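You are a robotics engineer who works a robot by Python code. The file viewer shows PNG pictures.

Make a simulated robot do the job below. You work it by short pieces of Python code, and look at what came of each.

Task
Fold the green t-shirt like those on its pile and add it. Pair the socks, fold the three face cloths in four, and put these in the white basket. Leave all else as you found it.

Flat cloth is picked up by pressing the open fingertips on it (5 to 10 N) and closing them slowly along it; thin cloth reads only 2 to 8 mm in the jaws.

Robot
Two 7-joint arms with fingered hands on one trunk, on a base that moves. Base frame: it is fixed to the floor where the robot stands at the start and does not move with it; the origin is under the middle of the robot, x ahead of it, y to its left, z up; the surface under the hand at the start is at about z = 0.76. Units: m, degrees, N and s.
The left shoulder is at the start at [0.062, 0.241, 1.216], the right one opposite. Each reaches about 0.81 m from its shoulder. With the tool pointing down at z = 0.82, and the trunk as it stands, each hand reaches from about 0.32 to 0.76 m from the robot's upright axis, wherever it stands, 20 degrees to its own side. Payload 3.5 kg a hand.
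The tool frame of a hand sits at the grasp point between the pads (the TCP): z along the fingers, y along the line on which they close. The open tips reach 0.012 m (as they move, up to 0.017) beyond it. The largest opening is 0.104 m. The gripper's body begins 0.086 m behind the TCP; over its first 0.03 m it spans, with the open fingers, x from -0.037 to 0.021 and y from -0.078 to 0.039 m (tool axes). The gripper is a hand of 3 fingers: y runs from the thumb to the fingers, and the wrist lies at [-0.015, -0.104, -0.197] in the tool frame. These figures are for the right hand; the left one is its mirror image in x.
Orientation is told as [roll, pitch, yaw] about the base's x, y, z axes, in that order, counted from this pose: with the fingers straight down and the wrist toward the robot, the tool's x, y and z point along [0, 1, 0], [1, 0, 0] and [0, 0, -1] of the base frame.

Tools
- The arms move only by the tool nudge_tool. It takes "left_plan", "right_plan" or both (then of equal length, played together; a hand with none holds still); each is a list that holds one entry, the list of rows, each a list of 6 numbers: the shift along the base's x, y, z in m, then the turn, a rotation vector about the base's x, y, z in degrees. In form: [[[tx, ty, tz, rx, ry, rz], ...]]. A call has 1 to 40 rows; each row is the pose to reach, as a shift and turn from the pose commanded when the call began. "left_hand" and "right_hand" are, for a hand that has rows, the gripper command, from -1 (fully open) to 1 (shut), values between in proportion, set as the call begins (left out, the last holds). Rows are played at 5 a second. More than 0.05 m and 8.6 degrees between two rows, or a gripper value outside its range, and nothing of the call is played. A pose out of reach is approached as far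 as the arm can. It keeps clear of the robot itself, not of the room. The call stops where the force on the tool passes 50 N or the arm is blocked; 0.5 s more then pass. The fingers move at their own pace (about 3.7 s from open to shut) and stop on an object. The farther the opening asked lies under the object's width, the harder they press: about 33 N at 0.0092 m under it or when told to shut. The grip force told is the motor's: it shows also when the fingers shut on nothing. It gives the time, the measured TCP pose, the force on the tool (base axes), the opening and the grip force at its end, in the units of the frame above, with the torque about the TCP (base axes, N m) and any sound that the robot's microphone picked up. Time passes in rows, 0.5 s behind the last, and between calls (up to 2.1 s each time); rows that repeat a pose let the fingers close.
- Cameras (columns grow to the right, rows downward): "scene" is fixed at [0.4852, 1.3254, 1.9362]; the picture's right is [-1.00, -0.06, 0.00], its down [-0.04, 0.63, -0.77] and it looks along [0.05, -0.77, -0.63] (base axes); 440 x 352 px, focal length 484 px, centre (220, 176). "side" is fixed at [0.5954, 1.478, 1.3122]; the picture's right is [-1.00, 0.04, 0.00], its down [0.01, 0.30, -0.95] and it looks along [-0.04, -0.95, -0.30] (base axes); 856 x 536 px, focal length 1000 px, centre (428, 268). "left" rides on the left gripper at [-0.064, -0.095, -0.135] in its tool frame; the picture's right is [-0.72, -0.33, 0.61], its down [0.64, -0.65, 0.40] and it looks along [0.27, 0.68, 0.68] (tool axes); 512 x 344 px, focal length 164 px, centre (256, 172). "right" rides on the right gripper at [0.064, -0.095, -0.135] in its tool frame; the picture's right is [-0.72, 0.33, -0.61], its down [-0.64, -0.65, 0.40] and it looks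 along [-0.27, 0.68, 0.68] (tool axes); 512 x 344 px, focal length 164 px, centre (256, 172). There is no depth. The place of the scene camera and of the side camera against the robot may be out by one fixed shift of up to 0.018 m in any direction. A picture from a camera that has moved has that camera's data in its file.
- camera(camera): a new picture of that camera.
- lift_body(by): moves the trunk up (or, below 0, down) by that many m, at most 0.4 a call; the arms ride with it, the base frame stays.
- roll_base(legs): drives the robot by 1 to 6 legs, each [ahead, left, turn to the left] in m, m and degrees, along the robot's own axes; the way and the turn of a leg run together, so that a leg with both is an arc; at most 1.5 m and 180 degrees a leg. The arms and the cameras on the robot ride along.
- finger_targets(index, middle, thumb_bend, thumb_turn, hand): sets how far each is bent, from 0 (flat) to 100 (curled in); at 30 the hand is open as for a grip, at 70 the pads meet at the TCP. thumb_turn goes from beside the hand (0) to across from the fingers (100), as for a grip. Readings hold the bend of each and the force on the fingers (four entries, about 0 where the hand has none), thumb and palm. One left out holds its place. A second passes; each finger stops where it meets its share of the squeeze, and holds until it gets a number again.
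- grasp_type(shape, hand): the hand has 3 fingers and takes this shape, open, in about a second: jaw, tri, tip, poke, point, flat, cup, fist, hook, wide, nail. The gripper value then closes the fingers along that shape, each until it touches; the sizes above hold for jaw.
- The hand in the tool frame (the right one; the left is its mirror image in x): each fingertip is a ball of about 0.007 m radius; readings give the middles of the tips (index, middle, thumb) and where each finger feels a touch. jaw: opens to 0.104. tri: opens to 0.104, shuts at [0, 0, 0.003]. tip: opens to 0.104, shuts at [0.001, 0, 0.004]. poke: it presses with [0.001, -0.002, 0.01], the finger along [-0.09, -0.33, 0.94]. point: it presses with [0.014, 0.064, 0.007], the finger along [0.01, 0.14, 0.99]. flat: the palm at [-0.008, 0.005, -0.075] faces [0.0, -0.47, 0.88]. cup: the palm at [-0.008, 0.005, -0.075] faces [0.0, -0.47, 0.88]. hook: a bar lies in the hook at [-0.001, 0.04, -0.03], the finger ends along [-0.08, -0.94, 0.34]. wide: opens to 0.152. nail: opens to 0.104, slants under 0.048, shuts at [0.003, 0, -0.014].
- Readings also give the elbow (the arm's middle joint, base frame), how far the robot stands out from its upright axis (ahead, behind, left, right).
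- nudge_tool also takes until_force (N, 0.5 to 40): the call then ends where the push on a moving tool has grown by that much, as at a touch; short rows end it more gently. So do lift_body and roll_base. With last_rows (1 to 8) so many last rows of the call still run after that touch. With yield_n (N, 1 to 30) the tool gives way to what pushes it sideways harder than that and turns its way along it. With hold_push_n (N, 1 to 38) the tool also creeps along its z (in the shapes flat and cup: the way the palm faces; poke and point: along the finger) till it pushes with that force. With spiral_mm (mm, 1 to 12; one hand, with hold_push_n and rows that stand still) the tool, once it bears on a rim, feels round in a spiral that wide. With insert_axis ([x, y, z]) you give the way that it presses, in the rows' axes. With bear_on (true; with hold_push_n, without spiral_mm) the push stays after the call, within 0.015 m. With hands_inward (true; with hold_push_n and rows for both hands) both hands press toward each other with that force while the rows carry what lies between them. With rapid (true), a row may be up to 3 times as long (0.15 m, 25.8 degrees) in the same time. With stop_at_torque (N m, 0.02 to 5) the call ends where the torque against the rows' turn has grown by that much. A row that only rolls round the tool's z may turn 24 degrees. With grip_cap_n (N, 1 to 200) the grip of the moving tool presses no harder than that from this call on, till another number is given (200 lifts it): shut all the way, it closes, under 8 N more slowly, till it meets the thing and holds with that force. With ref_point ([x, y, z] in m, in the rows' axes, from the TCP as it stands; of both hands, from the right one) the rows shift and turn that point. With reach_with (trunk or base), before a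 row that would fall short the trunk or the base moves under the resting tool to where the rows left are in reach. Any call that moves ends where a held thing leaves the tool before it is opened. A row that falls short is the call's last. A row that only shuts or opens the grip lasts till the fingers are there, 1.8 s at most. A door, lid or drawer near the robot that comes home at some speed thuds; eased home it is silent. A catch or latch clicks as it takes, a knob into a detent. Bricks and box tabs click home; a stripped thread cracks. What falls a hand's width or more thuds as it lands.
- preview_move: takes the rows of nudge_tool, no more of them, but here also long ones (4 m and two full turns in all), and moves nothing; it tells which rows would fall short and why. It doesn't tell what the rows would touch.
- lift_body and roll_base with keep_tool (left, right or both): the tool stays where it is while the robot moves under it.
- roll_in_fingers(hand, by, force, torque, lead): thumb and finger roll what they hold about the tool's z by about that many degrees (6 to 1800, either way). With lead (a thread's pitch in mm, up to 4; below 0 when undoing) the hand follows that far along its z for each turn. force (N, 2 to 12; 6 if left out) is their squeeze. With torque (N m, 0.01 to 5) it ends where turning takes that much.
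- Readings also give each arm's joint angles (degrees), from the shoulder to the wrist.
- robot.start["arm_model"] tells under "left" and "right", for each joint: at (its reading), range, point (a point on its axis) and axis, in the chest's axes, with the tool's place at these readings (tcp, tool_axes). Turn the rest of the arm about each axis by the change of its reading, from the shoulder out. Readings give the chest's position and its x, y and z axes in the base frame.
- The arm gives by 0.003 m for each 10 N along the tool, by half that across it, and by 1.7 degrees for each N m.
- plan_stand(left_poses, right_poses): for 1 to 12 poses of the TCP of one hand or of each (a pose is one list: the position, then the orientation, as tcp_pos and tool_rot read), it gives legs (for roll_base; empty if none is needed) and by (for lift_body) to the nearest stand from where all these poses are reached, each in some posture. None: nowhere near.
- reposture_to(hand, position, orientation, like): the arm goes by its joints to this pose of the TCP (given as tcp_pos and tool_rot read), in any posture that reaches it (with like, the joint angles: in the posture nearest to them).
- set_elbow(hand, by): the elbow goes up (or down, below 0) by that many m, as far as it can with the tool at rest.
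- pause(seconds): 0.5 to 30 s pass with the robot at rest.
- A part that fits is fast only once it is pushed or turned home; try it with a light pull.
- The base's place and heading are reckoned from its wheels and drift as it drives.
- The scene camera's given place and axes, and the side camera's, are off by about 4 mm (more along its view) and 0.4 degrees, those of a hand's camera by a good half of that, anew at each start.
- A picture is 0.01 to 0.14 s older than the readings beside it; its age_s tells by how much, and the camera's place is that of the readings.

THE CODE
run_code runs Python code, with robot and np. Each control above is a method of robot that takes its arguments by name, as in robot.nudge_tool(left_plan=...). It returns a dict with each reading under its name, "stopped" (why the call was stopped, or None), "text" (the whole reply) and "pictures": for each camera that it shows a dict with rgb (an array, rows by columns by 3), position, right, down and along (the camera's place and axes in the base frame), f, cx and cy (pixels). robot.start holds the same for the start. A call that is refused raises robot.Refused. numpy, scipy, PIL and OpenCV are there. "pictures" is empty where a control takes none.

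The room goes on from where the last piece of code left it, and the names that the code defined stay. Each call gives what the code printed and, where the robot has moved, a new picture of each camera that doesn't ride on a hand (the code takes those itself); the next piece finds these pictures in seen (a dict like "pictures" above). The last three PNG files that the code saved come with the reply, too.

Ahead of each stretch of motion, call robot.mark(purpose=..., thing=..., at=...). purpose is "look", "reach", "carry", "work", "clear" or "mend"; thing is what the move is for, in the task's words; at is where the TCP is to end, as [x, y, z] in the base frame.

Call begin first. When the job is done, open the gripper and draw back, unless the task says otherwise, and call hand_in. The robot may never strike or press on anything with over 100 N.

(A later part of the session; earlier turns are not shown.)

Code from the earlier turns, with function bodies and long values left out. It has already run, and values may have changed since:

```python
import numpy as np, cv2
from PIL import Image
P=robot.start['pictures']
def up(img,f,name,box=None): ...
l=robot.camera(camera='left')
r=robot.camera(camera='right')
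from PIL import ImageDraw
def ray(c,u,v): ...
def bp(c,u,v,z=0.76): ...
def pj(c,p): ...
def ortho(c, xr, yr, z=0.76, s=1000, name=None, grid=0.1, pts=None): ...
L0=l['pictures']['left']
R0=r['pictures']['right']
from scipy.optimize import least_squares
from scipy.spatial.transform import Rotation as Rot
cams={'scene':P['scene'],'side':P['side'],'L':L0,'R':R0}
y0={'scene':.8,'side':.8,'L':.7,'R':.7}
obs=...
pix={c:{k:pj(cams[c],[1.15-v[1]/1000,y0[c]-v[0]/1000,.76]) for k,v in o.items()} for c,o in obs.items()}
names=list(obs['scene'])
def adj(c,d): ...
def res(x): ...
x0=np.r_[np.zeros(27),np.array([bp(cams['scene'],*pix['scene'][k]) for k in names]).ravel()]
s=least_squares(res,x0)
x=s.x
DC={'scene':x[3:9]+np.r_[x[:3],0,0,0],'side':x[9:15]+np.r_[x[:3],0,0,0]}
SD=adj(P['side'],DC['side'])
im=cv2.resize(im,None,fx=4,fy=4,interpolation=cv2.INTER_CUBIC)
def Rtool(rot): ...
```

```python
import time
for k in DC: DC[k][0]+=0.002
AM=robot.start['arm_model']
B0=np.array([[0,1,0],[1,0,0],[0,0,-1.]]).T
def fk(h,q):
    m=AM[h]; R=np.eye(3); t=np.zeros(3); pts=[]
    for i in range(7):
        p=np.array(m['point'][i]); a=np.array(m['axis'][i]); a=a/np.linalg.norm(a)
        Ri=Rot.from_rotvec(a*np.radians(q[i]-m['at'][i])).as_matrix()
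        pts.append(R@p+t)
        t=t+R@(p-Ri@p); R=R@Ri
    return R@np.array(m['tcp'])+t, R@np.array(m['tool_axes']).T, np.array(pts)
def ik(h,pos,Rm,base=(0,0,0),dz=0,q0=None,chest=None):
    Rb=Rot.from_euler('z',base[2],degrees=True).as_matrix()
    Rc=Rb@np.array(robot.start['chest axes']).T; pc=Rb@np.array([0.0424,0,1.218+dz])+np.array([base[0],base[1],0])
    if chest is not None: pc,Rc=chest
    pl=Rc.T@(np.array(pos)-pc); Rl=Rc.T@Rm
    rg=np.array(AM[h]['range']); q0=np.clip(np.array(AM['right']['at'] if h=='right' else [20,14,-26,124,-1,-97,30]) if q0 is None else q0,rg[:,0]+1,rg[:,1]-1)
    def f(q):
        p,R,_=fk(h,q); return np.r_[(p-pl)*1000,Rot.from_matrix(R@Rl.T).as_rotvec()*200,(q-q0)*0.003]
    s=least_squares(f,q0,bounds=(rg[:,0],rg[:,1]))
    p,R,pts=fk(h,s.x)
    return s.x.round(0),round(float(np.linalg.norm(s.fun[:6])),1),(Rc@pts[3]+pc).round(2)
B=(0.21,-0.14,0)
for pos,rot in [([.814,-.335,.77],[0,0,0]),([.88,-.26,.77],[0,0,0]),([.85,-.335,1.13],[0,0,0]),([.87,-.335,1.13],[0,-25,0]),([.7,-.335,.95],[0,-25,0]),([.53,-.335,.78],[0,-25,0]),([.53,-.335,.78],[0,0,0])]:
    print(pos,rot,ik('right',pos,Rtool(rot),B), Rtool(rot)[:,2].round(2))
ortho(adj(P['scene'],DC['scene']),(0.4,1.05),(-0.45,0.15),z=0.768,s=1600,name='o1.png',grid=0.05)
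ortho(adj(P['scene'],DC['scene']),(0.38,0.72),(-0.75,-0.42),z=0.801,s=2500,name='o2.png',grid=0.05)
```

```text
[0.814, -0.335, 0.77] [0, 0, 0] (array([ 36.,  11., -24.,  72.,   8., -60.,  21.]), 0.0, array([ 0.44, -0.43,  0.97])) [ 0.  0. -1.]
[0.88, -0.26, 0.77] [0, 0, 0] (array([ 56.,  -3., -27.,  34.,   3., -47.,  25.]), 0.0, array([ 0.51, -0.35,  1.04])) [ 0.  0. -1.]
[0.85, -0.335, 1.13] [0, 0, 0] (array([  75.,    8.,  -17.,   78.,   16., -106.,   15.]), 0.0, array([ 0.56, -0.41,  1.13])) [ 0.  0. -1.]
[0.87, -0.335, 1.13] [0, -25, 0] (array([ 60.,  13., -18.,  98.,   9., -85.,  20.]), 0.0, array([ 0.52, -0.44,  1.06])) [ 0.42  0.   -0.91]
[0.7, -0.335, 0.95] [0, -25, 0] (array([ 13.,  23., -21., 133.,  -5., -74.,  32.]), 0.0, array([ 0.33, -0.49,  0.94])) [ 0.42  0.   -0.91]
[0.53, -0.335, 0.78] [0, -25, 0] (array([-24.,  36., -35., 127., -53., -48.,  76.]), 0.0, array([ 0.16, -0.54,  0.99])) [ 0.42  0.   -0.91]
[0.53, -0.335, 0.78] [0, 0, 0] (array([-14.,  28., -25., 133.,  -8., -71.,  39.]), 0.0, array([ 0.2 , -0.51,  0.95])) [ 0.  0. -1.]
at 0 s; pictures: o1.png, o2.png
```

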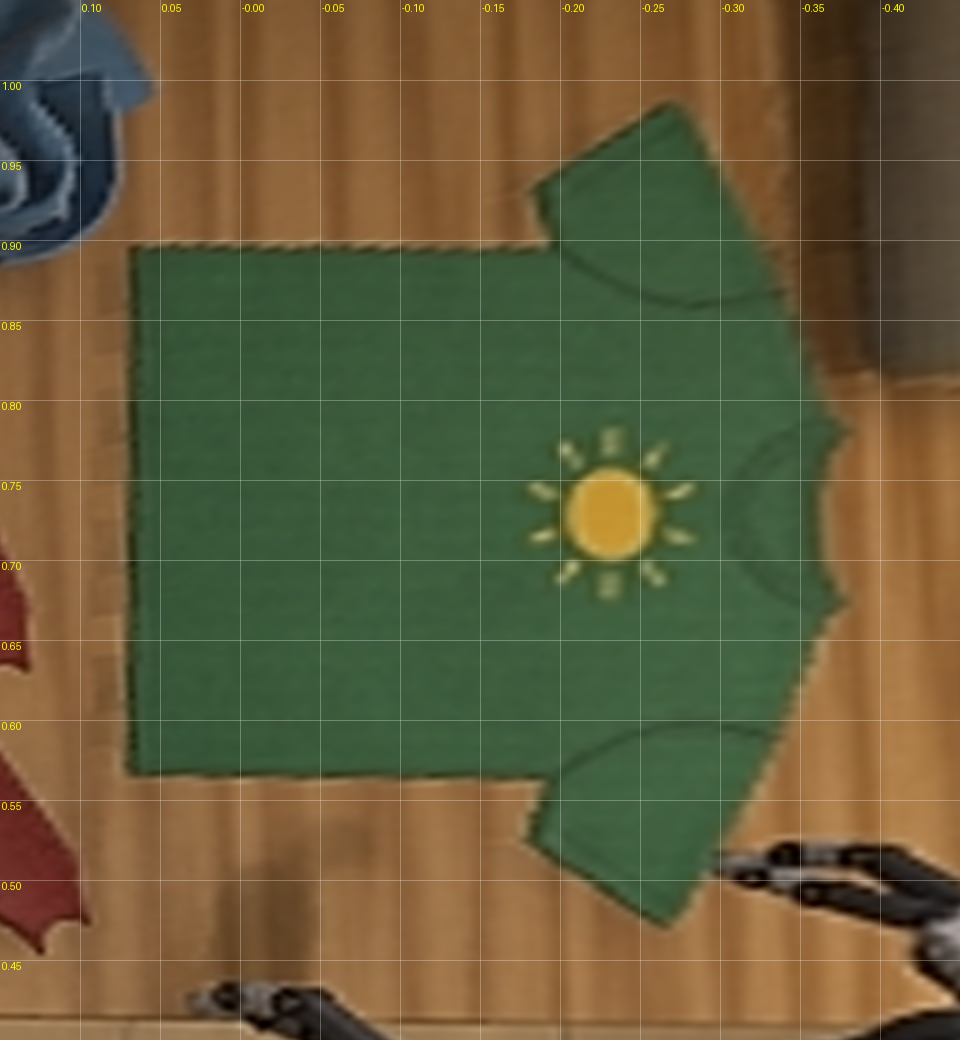

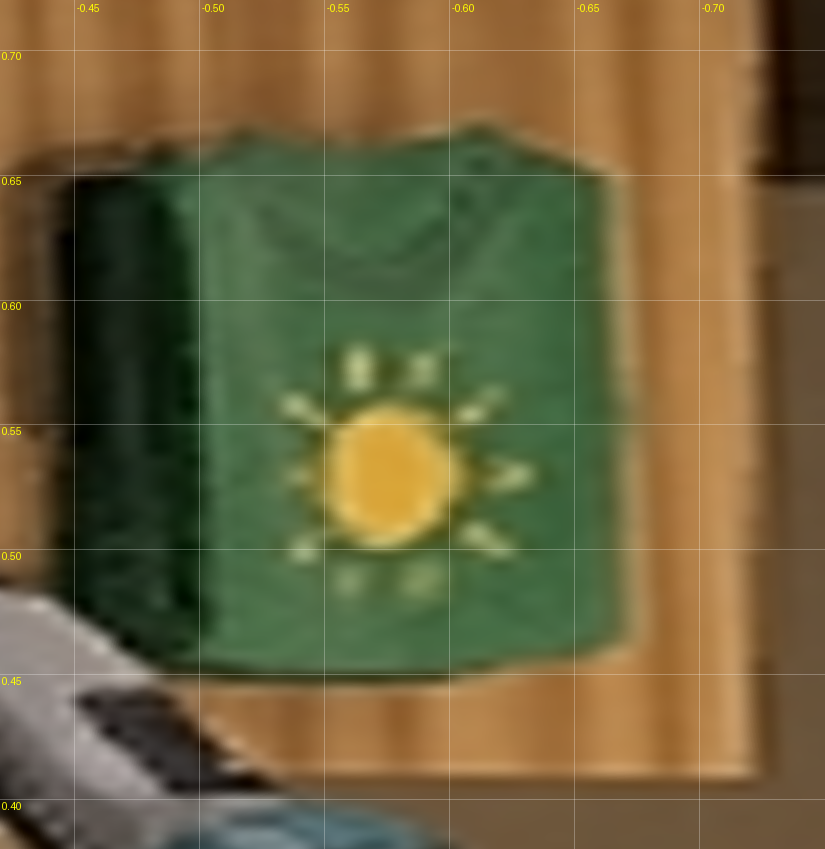

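```python
from scipy.interpolate import PchipInterpolator, CubicSpline
ST=dict(robot.start); HS=('left','right')
def upd(r,show=True):
    for k,v in r.items():
        if k not in('pictures',): ST[k]=v
    if show:
        print('t',r.get('clock'),'stopped:',r.get('stopped'),'base',r.get('robot x, y, heading'))
        for h in HS:
            if h+'_tcp_pos' in r: print(' ',h,r[h+'_tcp_pos'],r[h+'_tool_rot'],'F',r[h+'_contact_force'],'w',r[h+'_gripper_width'],'g',r[h+'_gripper_force'],'el',r.get(h+'_elbow'))
        extra=[x for x in r['text'].split('\n') if not any(x.startswith(p) for p in('left_','right_','clock','trunk travel','robot x','stands out','chest '))]
        if extra: print('  ',extra)
    return r
def pos(h): return np.array(ST[h+'_tcp_pos'],float)
def rot(h): return Rot.from_euler('xyz',ST[h+'_tool_rot'],degrees=True)
def E(r): return r if isinstance(r,Rot) else Rot.from_euler('xyz',r,degrees=True)
def YP(yaw,pitch=0,roll=0): return Rot.from_euler('xyz',[roll,pitch,yaw],degrees=True)
def gcmd(w): return float(np.clip(1-2*w/0.104,-1,1))
def plan(W,step=0.04,astep=7.5,ease=2,hold=0):
    # W: hand -> list of (pos, rot or None); same count for both hands
    n=len(next(iter(W.values()))); D={}
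    for h,w in W.items():
        ps=[pos(h)]; rs=[rot(h)]
        for p,r in w:
            ps.append(ps[-1] if p is None else np.array(p,float)); rs.append(rs[-1] if r is None else E(r))
        rv=[np.zeros(3)]
        for r in rs[1:]: rv.append((r*rs[0].inv()).as_rotvec())
        D[h]=(np.array(ps)-ps[0],np.array(rv))
    seg=np.max([np.maximum(np.linalg.norm(np.diff(p,axis=0),axis=1)/step,np.degrees(np.linalg.norm(np.diff(r,axis=0),axis=1))/astep) for p,r in D.values()],axis=0)
    u=np.r_[0,np.cumsum(np.maximum(seg,1e-3))]; uu=np.linspace(0,u[-1],600)
    F={h:PchipInterpolator(u,np.c_[p,r]) for h,(p,r) in D.items()}
    ds=np.max([np.maximum(np.linalg.norm(np.diff(f(uu)[:,:3],axis=0),axis=1)/step,np.degrees(np.linalg.norm(np.diff(f(uu)[:,3:],axis=0),axis=1))/astep) for f in F.values()],axis=0)
    s=np.r_[0,np.cumsum(ds+1e-9)]; N=max(1,int(np.ceil(s[-1])))
    while True:
        v=np.minimum(1,np.minimum(np.arange(1,N+1),np.arange(N,0,-1))/(ease+0.5)) if ease else np.ones(N)
        if v.sum()>=s[-1]-1e-6: break
        N+=1
    us=np.interp(np.cumsum(v)/v.sum()*s[-1],s,uu); out={}
    for h,f in F.items():
        a=f(us); a[:,3:]=np.degrees(a[:,3:]); a=np.r_[a,np.repeat(a[-1:],hold,0)]
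        out[h+'_plan']=[a.round(5).tolist()]
    return out
def go(left=None,right=None,lw=None,rw=None,step=0.04,astep=7.5,ease=2,hold=0,preview=False,show=True,**kw):
    W={h:w for h,w in(('left',left),('right',right)) if w is not None}
    pl=plan(W,step,astep,ease,hold)
    if preview:
        print(len(next(iter(pl.values()))[0]),'rows',robot.preview_move(**pl)['text']); return
    if lw is not None: kw['left_hand']=gcmd(lw)
    if rw is not None: kw['right_hand']=gcmd(rw)
    return upd(robot.nudge_tool(**pl,**kw),show)
def still(hands,n,**kw):
    return upd(robot.nudge_tool(**{h+'_plan':[[[0]*6]*n] for h in hands},**kw))
def cam(n):
    c=robot.camera(camera=n)['pictures'][n]
    return adj(c,DC[n]) if n in DC else c
def handpics(name='h.png',f=1.6):
    a=cam('left'); b=cam('right'); up(np.concatenate([a['rgb'],b['rgb']],1),f,name); return a,b
robot.mark(purpose='reach',thing='green t-shirt',at=[0.815,-0.32,0.77])
upd(robot.roll_base(legs=[[0.21,-0.14,0]]))
print(ST['stands out'],ST['chest position'])
go(left=[([.815,.044,.80],[0,0,0])],right=[([.815,-.319,.80],[0,0,0])],preview=True)
```

```text
t 1.7 stopped: None base [0.2058, -0.1441, -0.0]
  left [0.5832, 0.0279, 0.9154] [0.1, 0.1, -0.1] F [0.9, -1.0, 0.1] w 0.1036 g 0.1 el [0.299, 0.13, 0.915]
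  right [0.6595, -0.2894, 0.8873] [0.1, 0.2, 0.1] F [-0.6, -0.4, -0.7] w 0.1036 g 0.0 el [0.365, -0.444, 0.934]
[0.53, 0.24, 0.33, 0.37] [0.2537, -0.1429, 1.2179]
9 rows every row is in reach
left fingertips at the last pose, as now bent (base frame): [[0.872, 0.039, 0.797], [0.873, 0.056, 0.796], [0.755, 0.045, 0.798]]
right fingertips at the last pose, as now bent (base frame): [[0.872, -0.312, 0.798], [0.873, -0.329, 0.797], [0.755, -0.318, 0.799]]
at 2 s; pictures: scene, side
```

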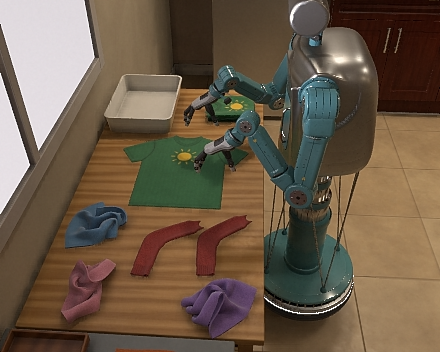

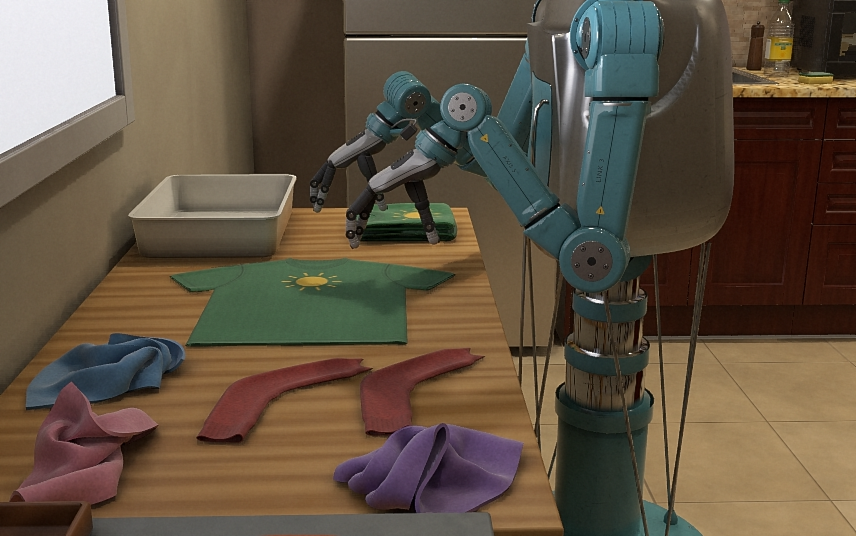

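```python
t0=time.time()
go(left=[([.78,.044,.85],[0,0,0]),([.815,.044,.792],[0,0,0])],right=[([.78,-.315,.845],[0,0,0]),([.815,-.319,.792],[0,0,0])],lw=0.05,rw=0.05)
print(ST['left_fingertips'],ST['right_fingertips'],time.time()-t0)
a,b=handpics()
ortho(a,(0.55,1.0),(-0.2,0.2),z=0.768,s=1500,name='o1.png',grid=0.05)
ortho(b,(0.55,1.0),(-0.45,-0.05),z=0.768,s=1500,name='o2.png',grid=0.05)
```

```text
t 3.9 stopped: None base [0.2057, -0.1441, -0.0]
  left [0.8138, 0.0446, 0.793] [0.0, 0.1, -0.1] F [0.1, -0.5, -0.2] w 0.05 g 0.0 el [0.445, 0.149, 0.972]
  right [0.8138, -0.3176, 0.7933] [0.0, 0.1, 0.1] F [-1.5, -0.4, 0.0] w 0.0493 g 0.0 el [0.448, -0.431, 0.974]
   ["left joints allow a turn about the tool's z of: [70.0, -80.0]", "right joints allow a turn about the tool's z of: [80.0, -70.0]"]
[[-0.0062, 0.0322, 0.0046], [0.0106, 0.033, 0.0042], [-0.0004, -0.0316, 0.0034]] [[0.0059, 0.0318, 0.0038], [-0.0108, 0.0322, 0.0039], [0.0004, -0.032, 0.0034]] 0.8584468364715576
at 4 s; pictures: scene, side, h.png, o1.png, o2.png
```

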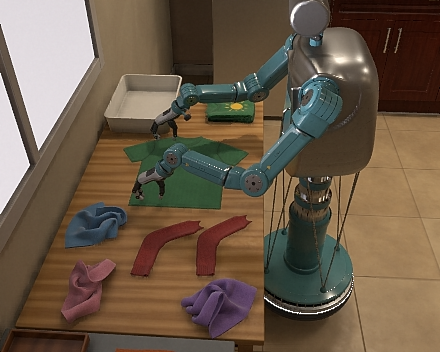

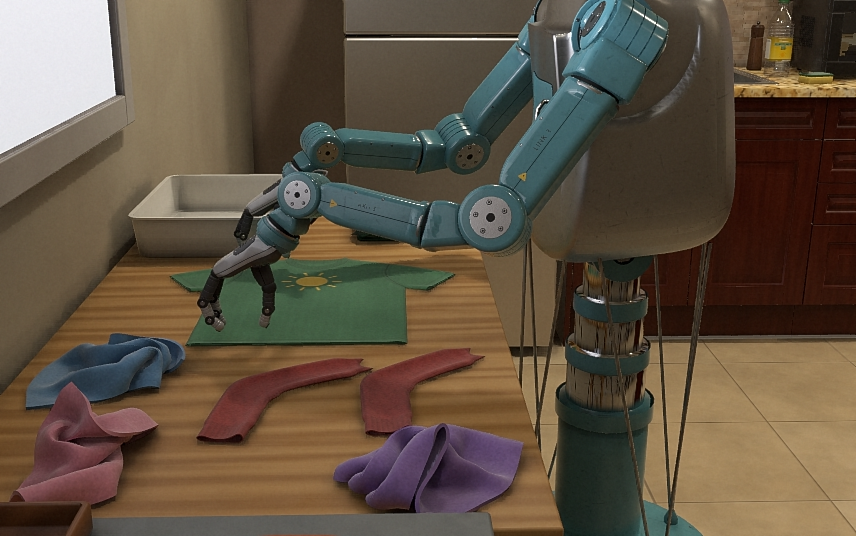

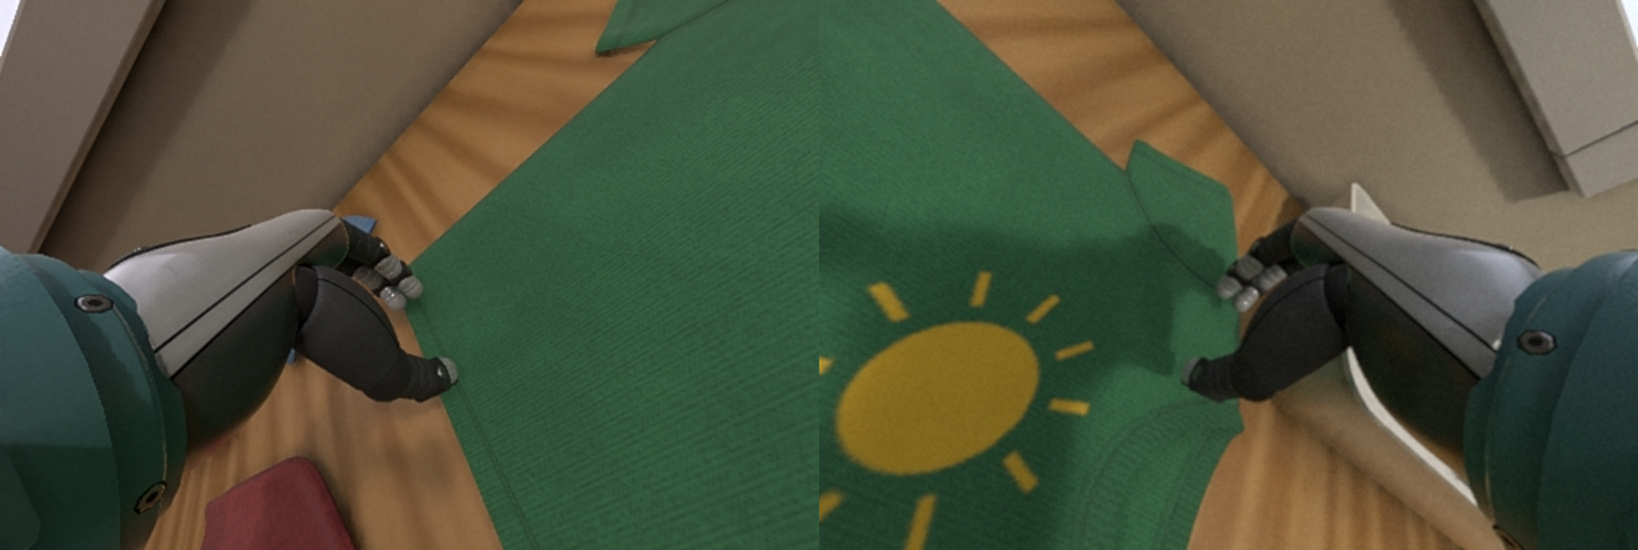

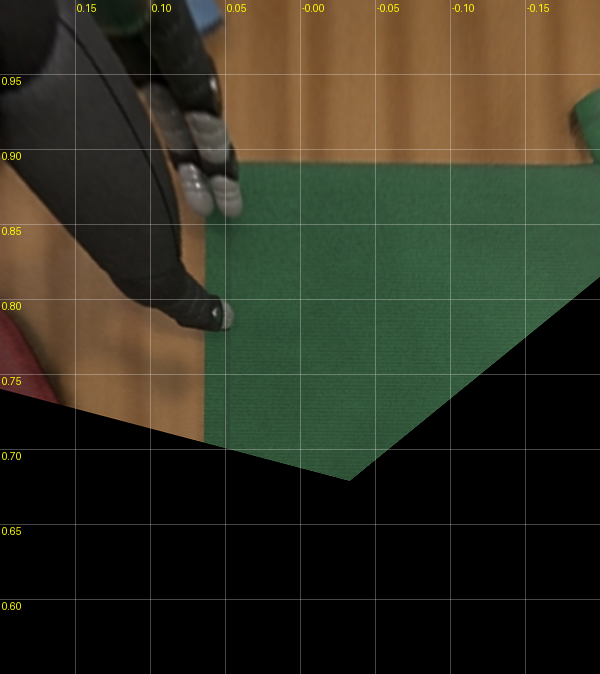

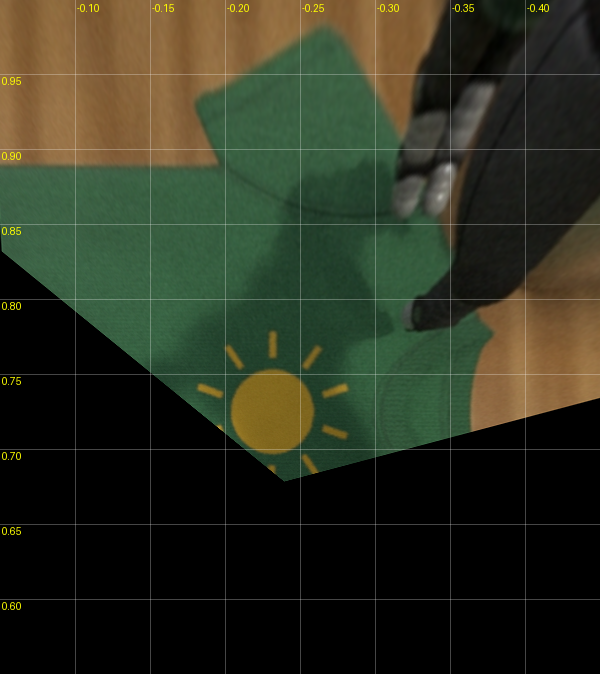

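```python
go(left=[([.812,.043,.766],None)],right=[([.812,-.319,.766],None)],step=0.005,ease=0,until_force=4)
still(HS,3,hold_push_n=7)
still(HS,10,hold_push_n=7,left_hand=1,right_hand=1)
a,b=handpics()
```

```text
t 5.7 stopped: stopped in row 6 (left hand): the force on the tool changed by as much as was asked; the commanded pose now lies on the row's line, as far along as the tool got base [0.2057, -0.1441, -0.0]
  left [0.8129, 0.0435, 0.7736] [0.0, -0.1, -0.1] F [0.8, -0.1, 1.1] w 0.0497 g 0.1 el [0.446, 0.155, 0.974]
  right [0.8123, -0.3192, 0.7733] [0.0, 0.0, 0.1] F [0.1, 0.4, 0.8] w 0.0497 g 0.0 el [0.448, -0.438, 0.976]
   ["left joints allow a turn about the tool's z of: [70.0, -70.0]", "right joints allow a turn about the tool's z of: [70.0, -70.0]", "stopped in row 6 (left hand): the force on the tool changed by as much as was asked; the commanded pose now lies on the row's line, as far along as the tool got"]
t 6.5 stopped: None base [0.2057, -0.1441, -0.0]
  left [0.8133, 0.0434, 0.7732] [0.1, -0.4, -0.1] F [-0.5, 0.3, 6.3] w 0.0493 g 0.1 el [0.446, 0.155, 0.974]
  right [0.8126, -0.319, 0.7727] [0.0, -0.2, 0.1] F [-0.9, -0.3, 6.2] w 0.0497 g 0.2 el [0.449, -0.438, 0.976]
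   ["left joints allow a turn about the tool's z of: [70.0, -70.0]", "right joints allow a turn about the tool's z of: [70.0, -70.0]"]
t 11.1 stopped: None base [0.2057, -0.144, -0.0]
  left [0.8129, 0.043, 0.7735] [0.0, -0.2, -0.1] F [-1.3, -0.4, 7.7] w 0.0 g 33.2 el [0.446, 0.154, 0.974]
  right [0.8128, -0.3188, 0.7732] [0.0, -0.2, 0.0] F [-1.8, -1.0, 8.2] w 0.0 g 32.8 el [0.449, -0.437, 0.976]
   ["left joints allow a turn about the tool's z of: [70.0, -70.0]", "right joints allow a turn about the tool's z of: [70.0, -70.0]"]
at 11 s; pictures: scene, side, h.png
```

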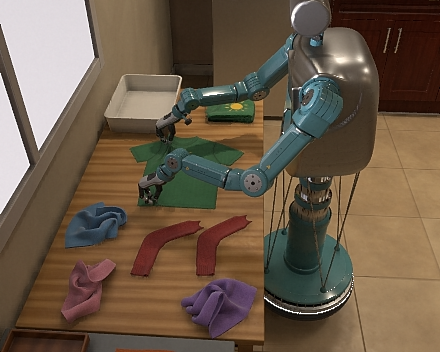

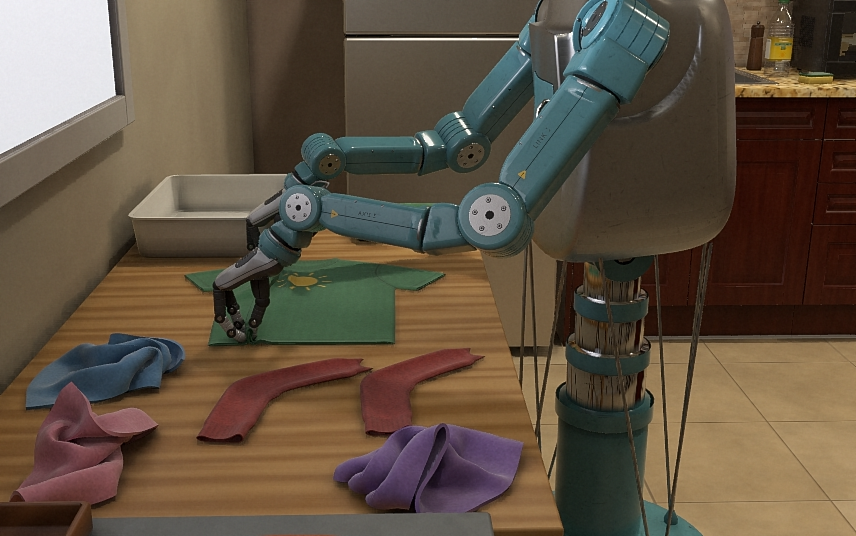

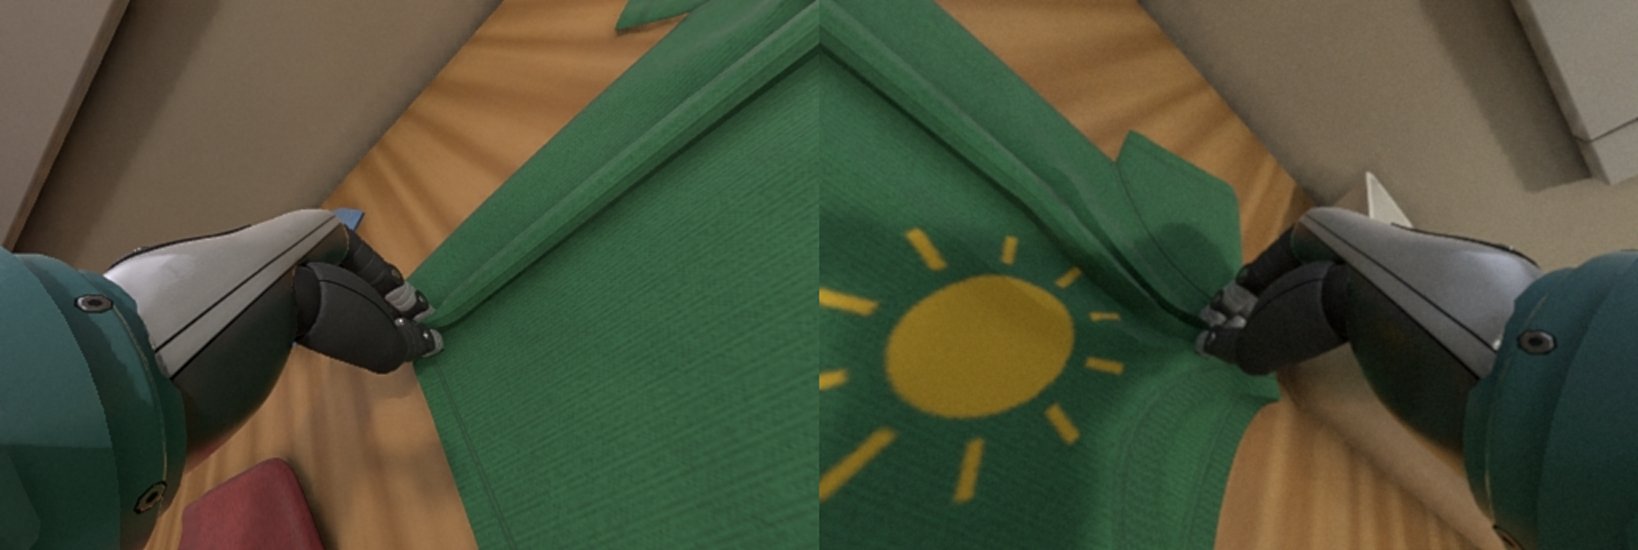

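```python
robot.mark(purpose='work',thing='green t-shirt',at=[0.85,-0.32,1.14])
go(left=[([.815,.043,.90],None)],right=[([.815,-.319,.90],None)],step=0.02)
a,b=handpics()
s=cam('side'); up(s['rgb'],3,'s.png',(130,130,500,380))
```

```text
t 13.1 stopped: None base [0.2057, -0.1441, -0.0]
  left [0.8143, 0.0434, 0.8956] [0.0, -0.1, -0.1] F [0.5, -0.7, -0.5] w 0.0 g 32.7 el [0.47, 0.167, 0.997]
  right [0.8149, -0.3202, 0.8955] [0.0, 0.0, 0.0] F [-0.6, 0.8, -1.1] w 0.0 g 33.2 el [0.4731, -0.45, 1.0]
   ["left joints allow a turn about the tool's z of: [90.0, -100.0]", "right joints allow a turn about the tool's z of: [90.0, -90.0]"]
at 14 s; pictures: scene, side, h.png, s.png
```

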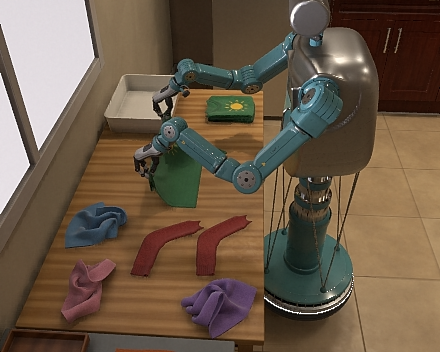

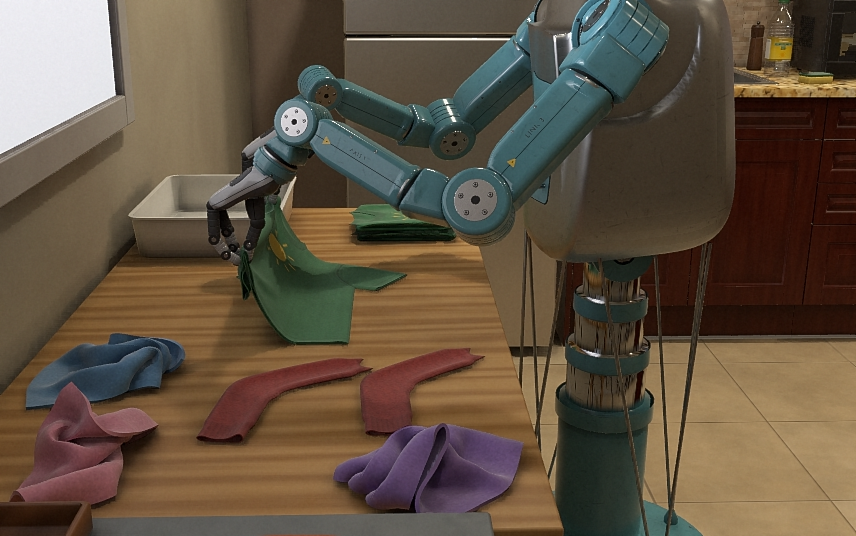

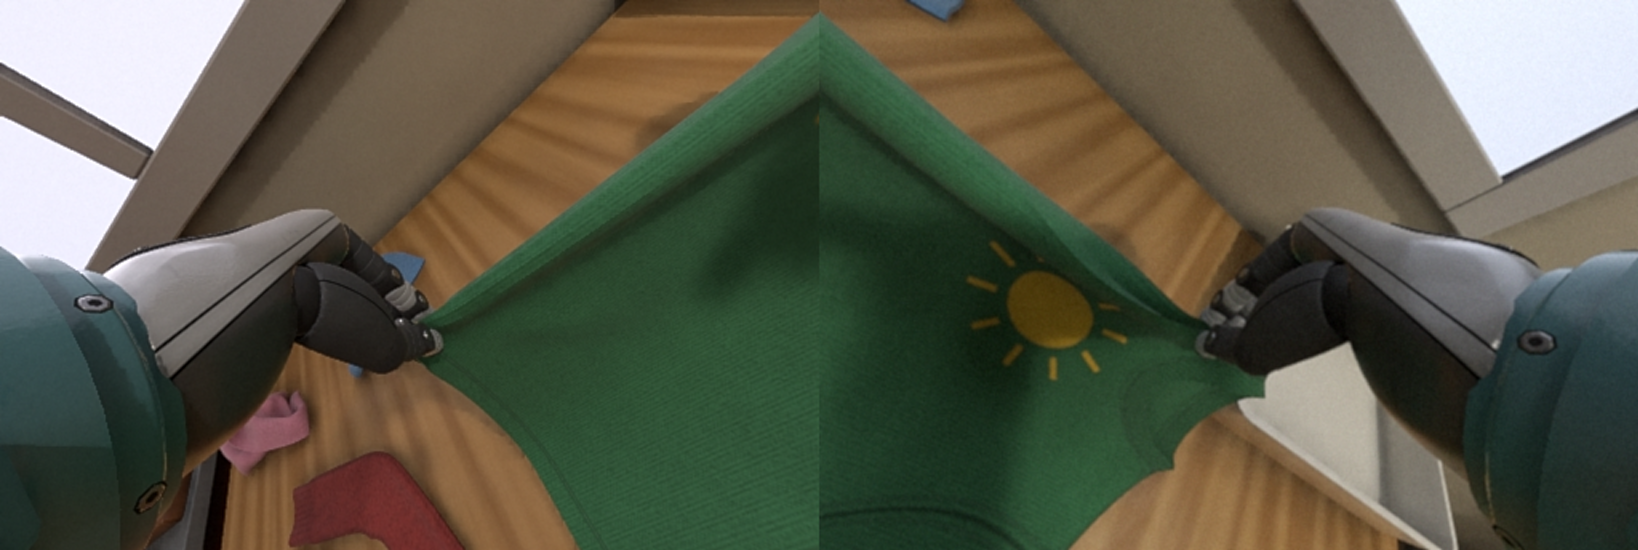

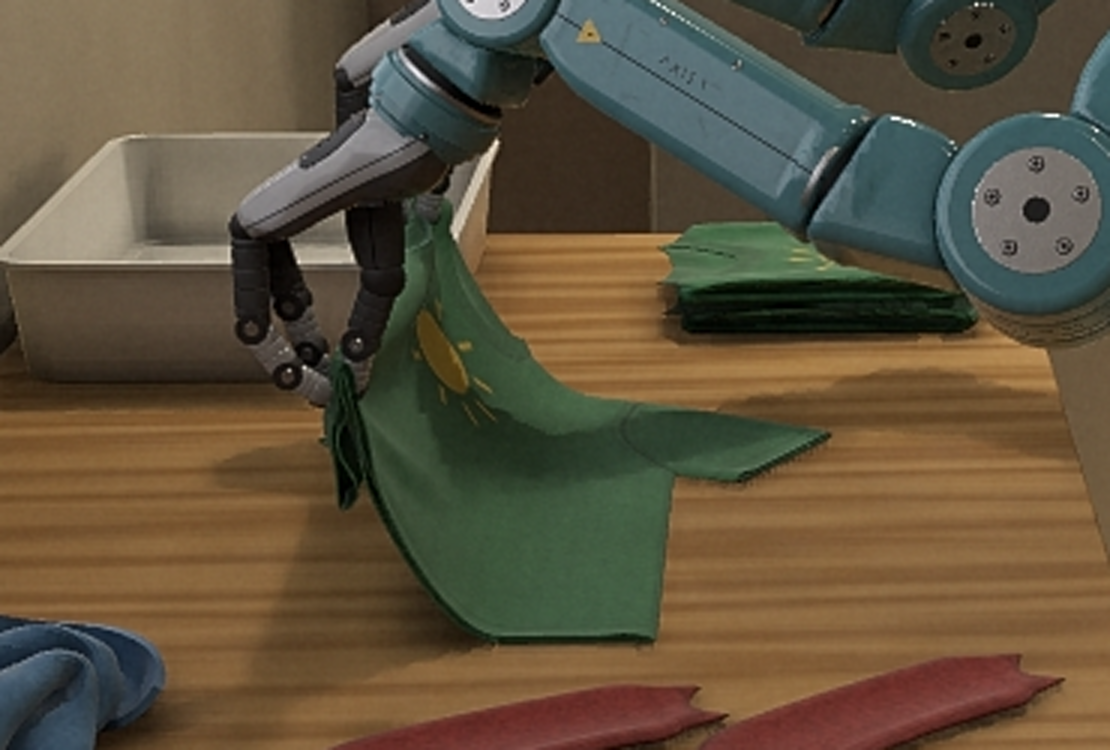

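```python
go(left=[([.84,.044,1.02],[0,-10,0]),([.875,.044,1.135],[0,-20,0])],right=[([.84,-.321,1.02],[0,-10,0]),([.875,-.321,1.135],[0,-20,0])],step=0.025,hold=2)
a,b=handpics()
s=cam('side'); up(s['rgb'],3,'s.png',(100,30,500,380))
```

```text
t 16.6 stopped: None base [0.2057, -0.1441, -0.0]
  left [0.8751, 0.0442, 1.1349] [-0.3, -20.0, 0.2] F [0.7, -0.4, 0.0] w 0.0 g 33.4 el [0.539, 0.162, 1.088]
  right [0.8743, -0.3202, 1.1348] [0.2, -19.9, -0.2] F [-2.0, -0.1, 1.6] w 0.0 g 33.4 el [0.54, -0.444, 1.09]
   ["left joints allow a turn about the tool's z of: [100.0, -100.0]", "right joints allow a turn about the tool's z of: [100.0, -100.0]"]
at 17 s; pictures: scene, side, h.png, s.png
```

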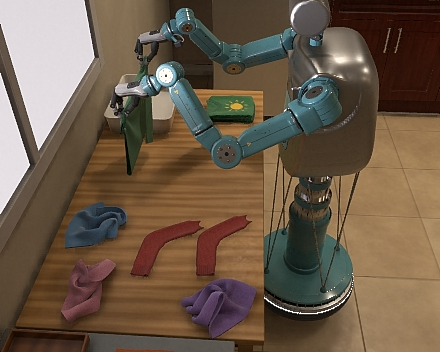

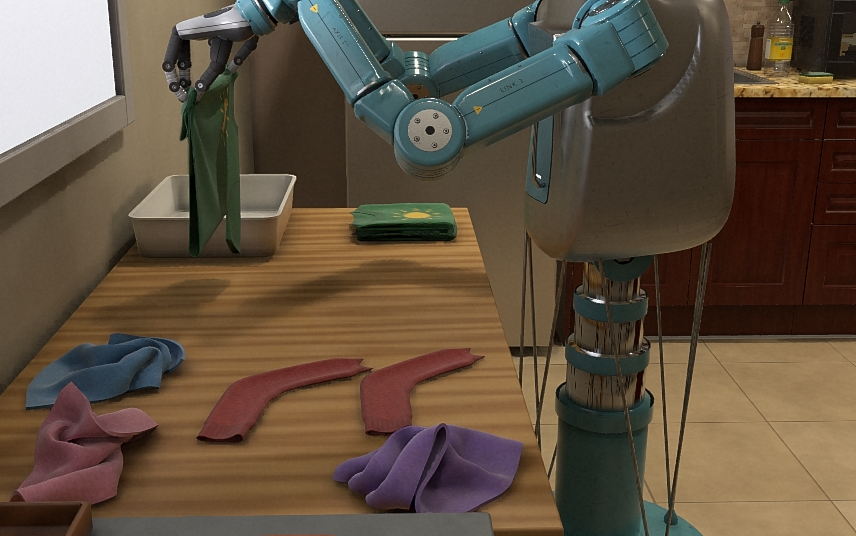

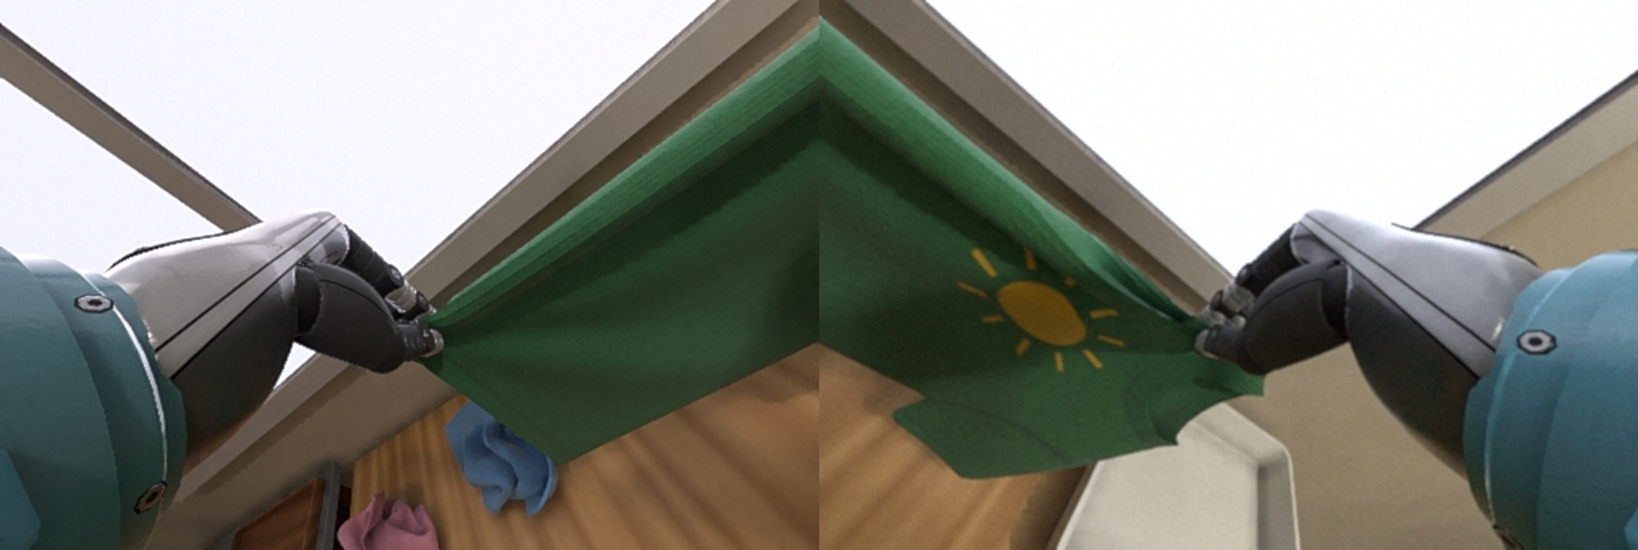

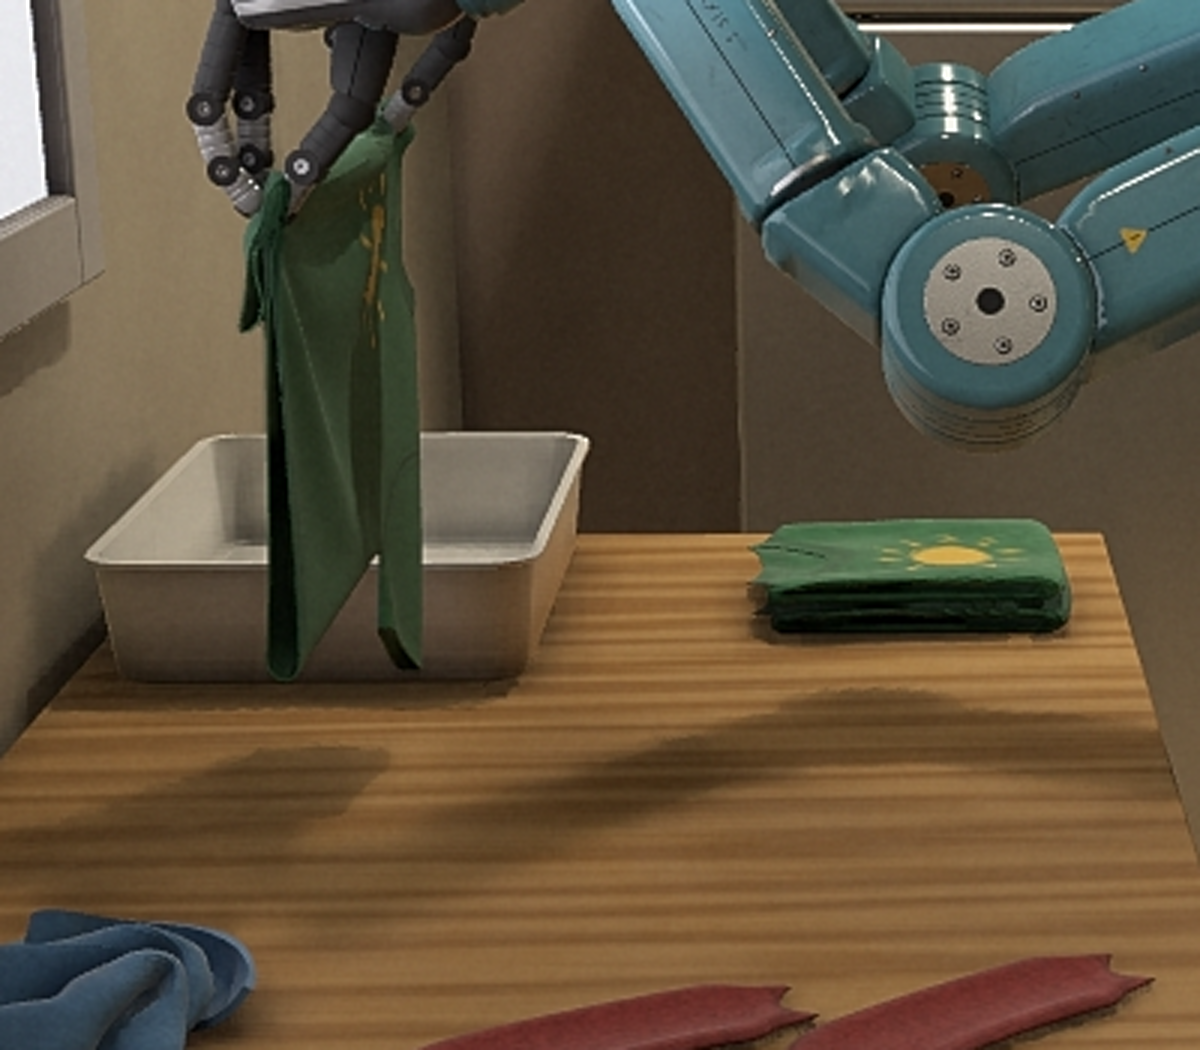

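```python
robot.mark(purpose='work',thing='green t-shirt',at=[0.55,-0.32,0.786])
path=[((.868,1.10),-20),((.825,1.055),-20),((.69,.92),-22),((.585,.815),-25),((.55,.787),-25)]
LW=[([x,.044,z],[0,p,0]) for (x,z),p in path]; RW=[([x,-.321,z],[0,p,0]) for (x,z),p in path]
go(left=LW,right=RW,step=0.022,preview=True)
go(left=LW,right=RW,step=0.022)
a,b=handpics()
s=cam('side'); up(s['rgb'],3,'s.png',(130,130,500,380))
```

```text
24 rows every row is in reach
left fingertips at the last pose, as now bent (base frame): [[0.554, 0.037, 0.784], [0.553, 0.055, 0.784], [0.541, 0.044, 0.778]]
right fingertips at the last pose, as now bent (base frame): [[0.555, -0.314, 0.785], [0.556, -0.331, 0.784], [0.541, -0.321, 0.779]]
t 22.5 stopped: None base [0.2057, -0.1441, -0.0]
  left [0.5497, 0.044, 0.7866] [0.1, -25.1, -0.2] F [1.1, 0.1, -0.6] w 0.0 g 33.5 el [0.15, 0.224, 0.967]
  right [0.5497, -0.3208, 0.7864] [-0.5, -25.3, 0.5] F [-1.9, -0.9, 2.5] w 0.0 g 33.5 el [0.163, -0.517, 0.966]
   ["left joints allow a turn about the tool's z of: [310.0, -40.0]", "right joints allow a turn about the tool's z of: [50.0, -310.0]"]
at 22 s; pictures: scene, side, h.png, s.png
```

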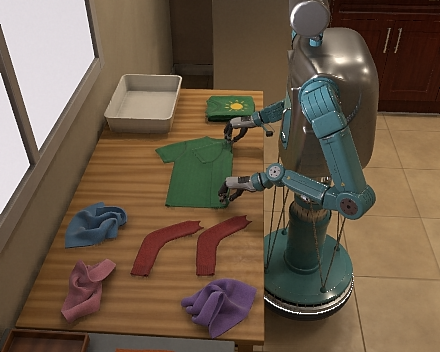

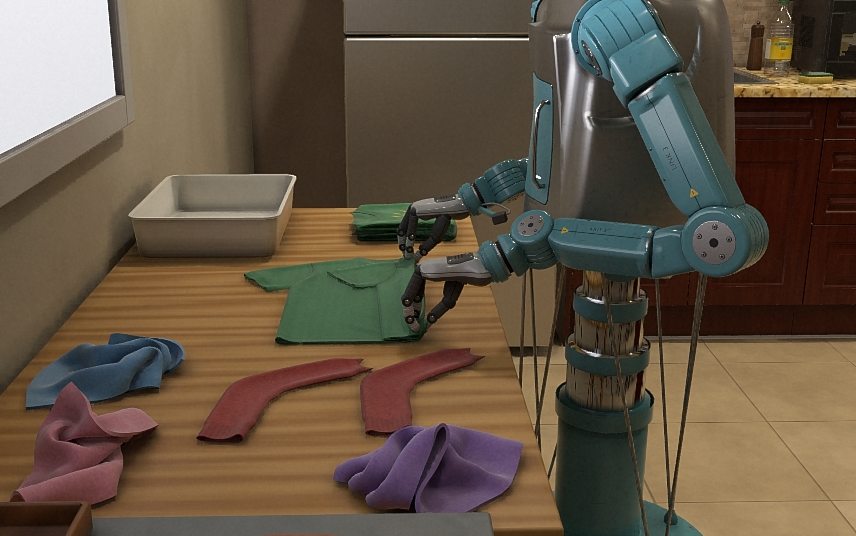

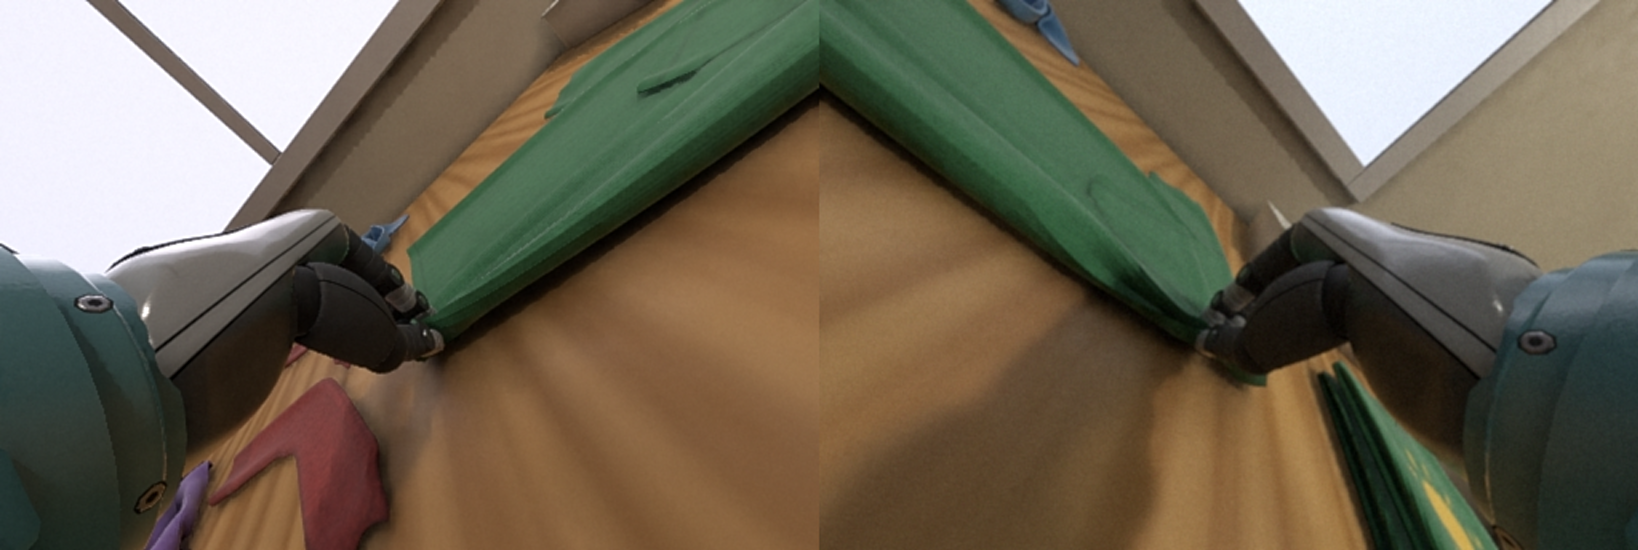

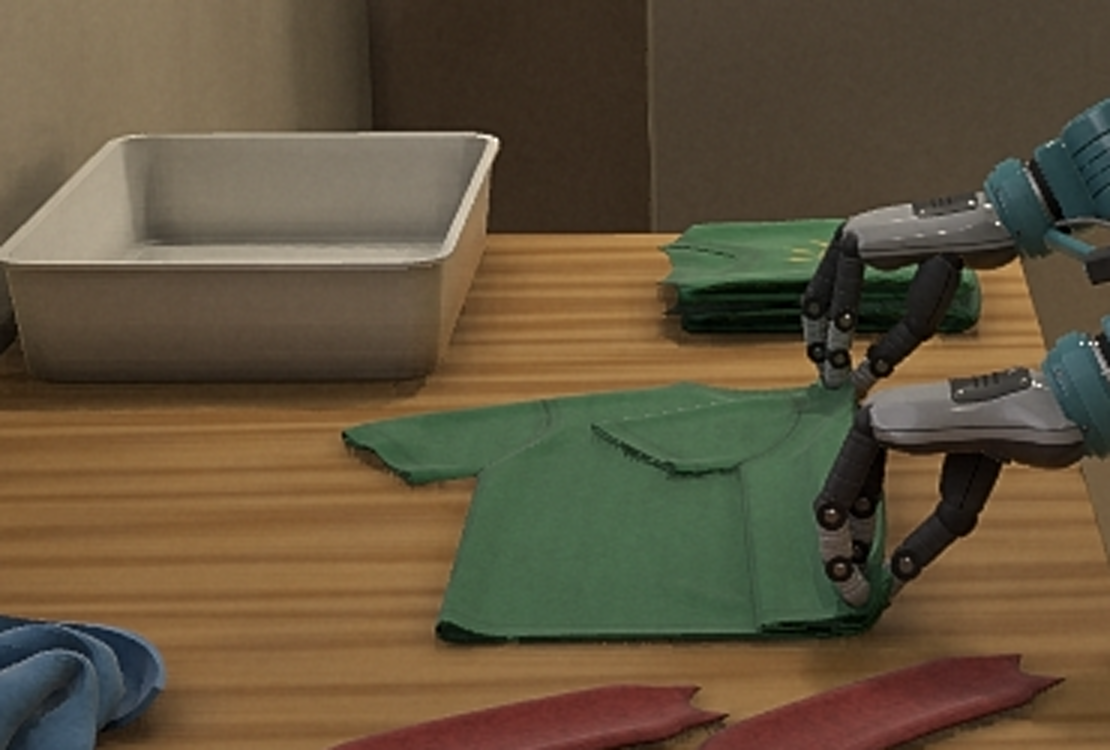

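```python
robot.mark(purpose='clear',thing='green t-shirt',at=[0.56,-0.32,0.85])
def rel(hands,w=0.04,n=5,d=(0,0,0.006),show=True):
    kw={h+'_plan':[[list(np.array(d)*(i+1)/n)+[0,0,0] for i in range(n)]] for h in hands}
    kw.update({h+'_hand':gcmd(w) for h in hands})
    return upd(robot.nudge_tool(**kw),show)
rel(HS,0.04,4)
go(left=[([.545,.046,.83],[0,-20,0]),([.60,.046,.88],[0,-8,0])],right=[([.545,-.321,.83],[0,-20,0]),([.60,-.30,.88],[0,-8,0])],step=0.03)
s=cam('side'); c=cam('scene'); up(s['rgb'],3,'s.png',(130,130,500,380))
ortho(c,(0.45,0.95),(-0.45,0.15),z=0.77,s=1600,name='o1.png',grid=0.05)
ortho(s,(0.45,0.95),(-0.45,0.15),z=0.77,s=1600,name='o2.png',grid=0.05)
```

```text
t 23.7 stopped: None base [0.2057, -0.1441, -0.0]
  left [0.5501, 0.0439, 0.7928] [0.1, -25.1, -0.1] F [0.5, -0.4, -0.5] w 0.0403 g 0.0 el [0.151, 0.226, 0.968]
  right [0.5501, -0.3208, 0.7931] [-0.5, -25.3, 0.5] F [-2.2, -1.5, 1.8] w 0.0416 g 0.1 el [0.164, -0.519, 0.967]
   ["left joints allow a turn about the tool's z of: [310.0, -40.0]", "right joints allow a turn about the tool's z of: [50.0, -310.0]"]
t 25.3 stopped: None base [0.2057, -0.144, -0.0]
  left [0.6, 0.0465, 0.8802] [0.1, -7.6, 0.1] F [0.3, 0.0, -0.1] w 0.0399 g 0.0 el [0.281, 0.229, 0.942]
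  right [0.6009, -0.3004, 0.8797] [-0.2, -7.7, -0.3] F [-1.2, -0.3, 0.3] w 0.0416 g 0.1 el [0.293, -0.488, 0.932]
   ["left joints allow a turn about the tool's z of: [290.0, -60.0]", "right joints allow a turn about the tool's z of: [50.0, -300.0]"]
at 25 s; pictures: scene, side, s.png, o1.png, o2.png
```

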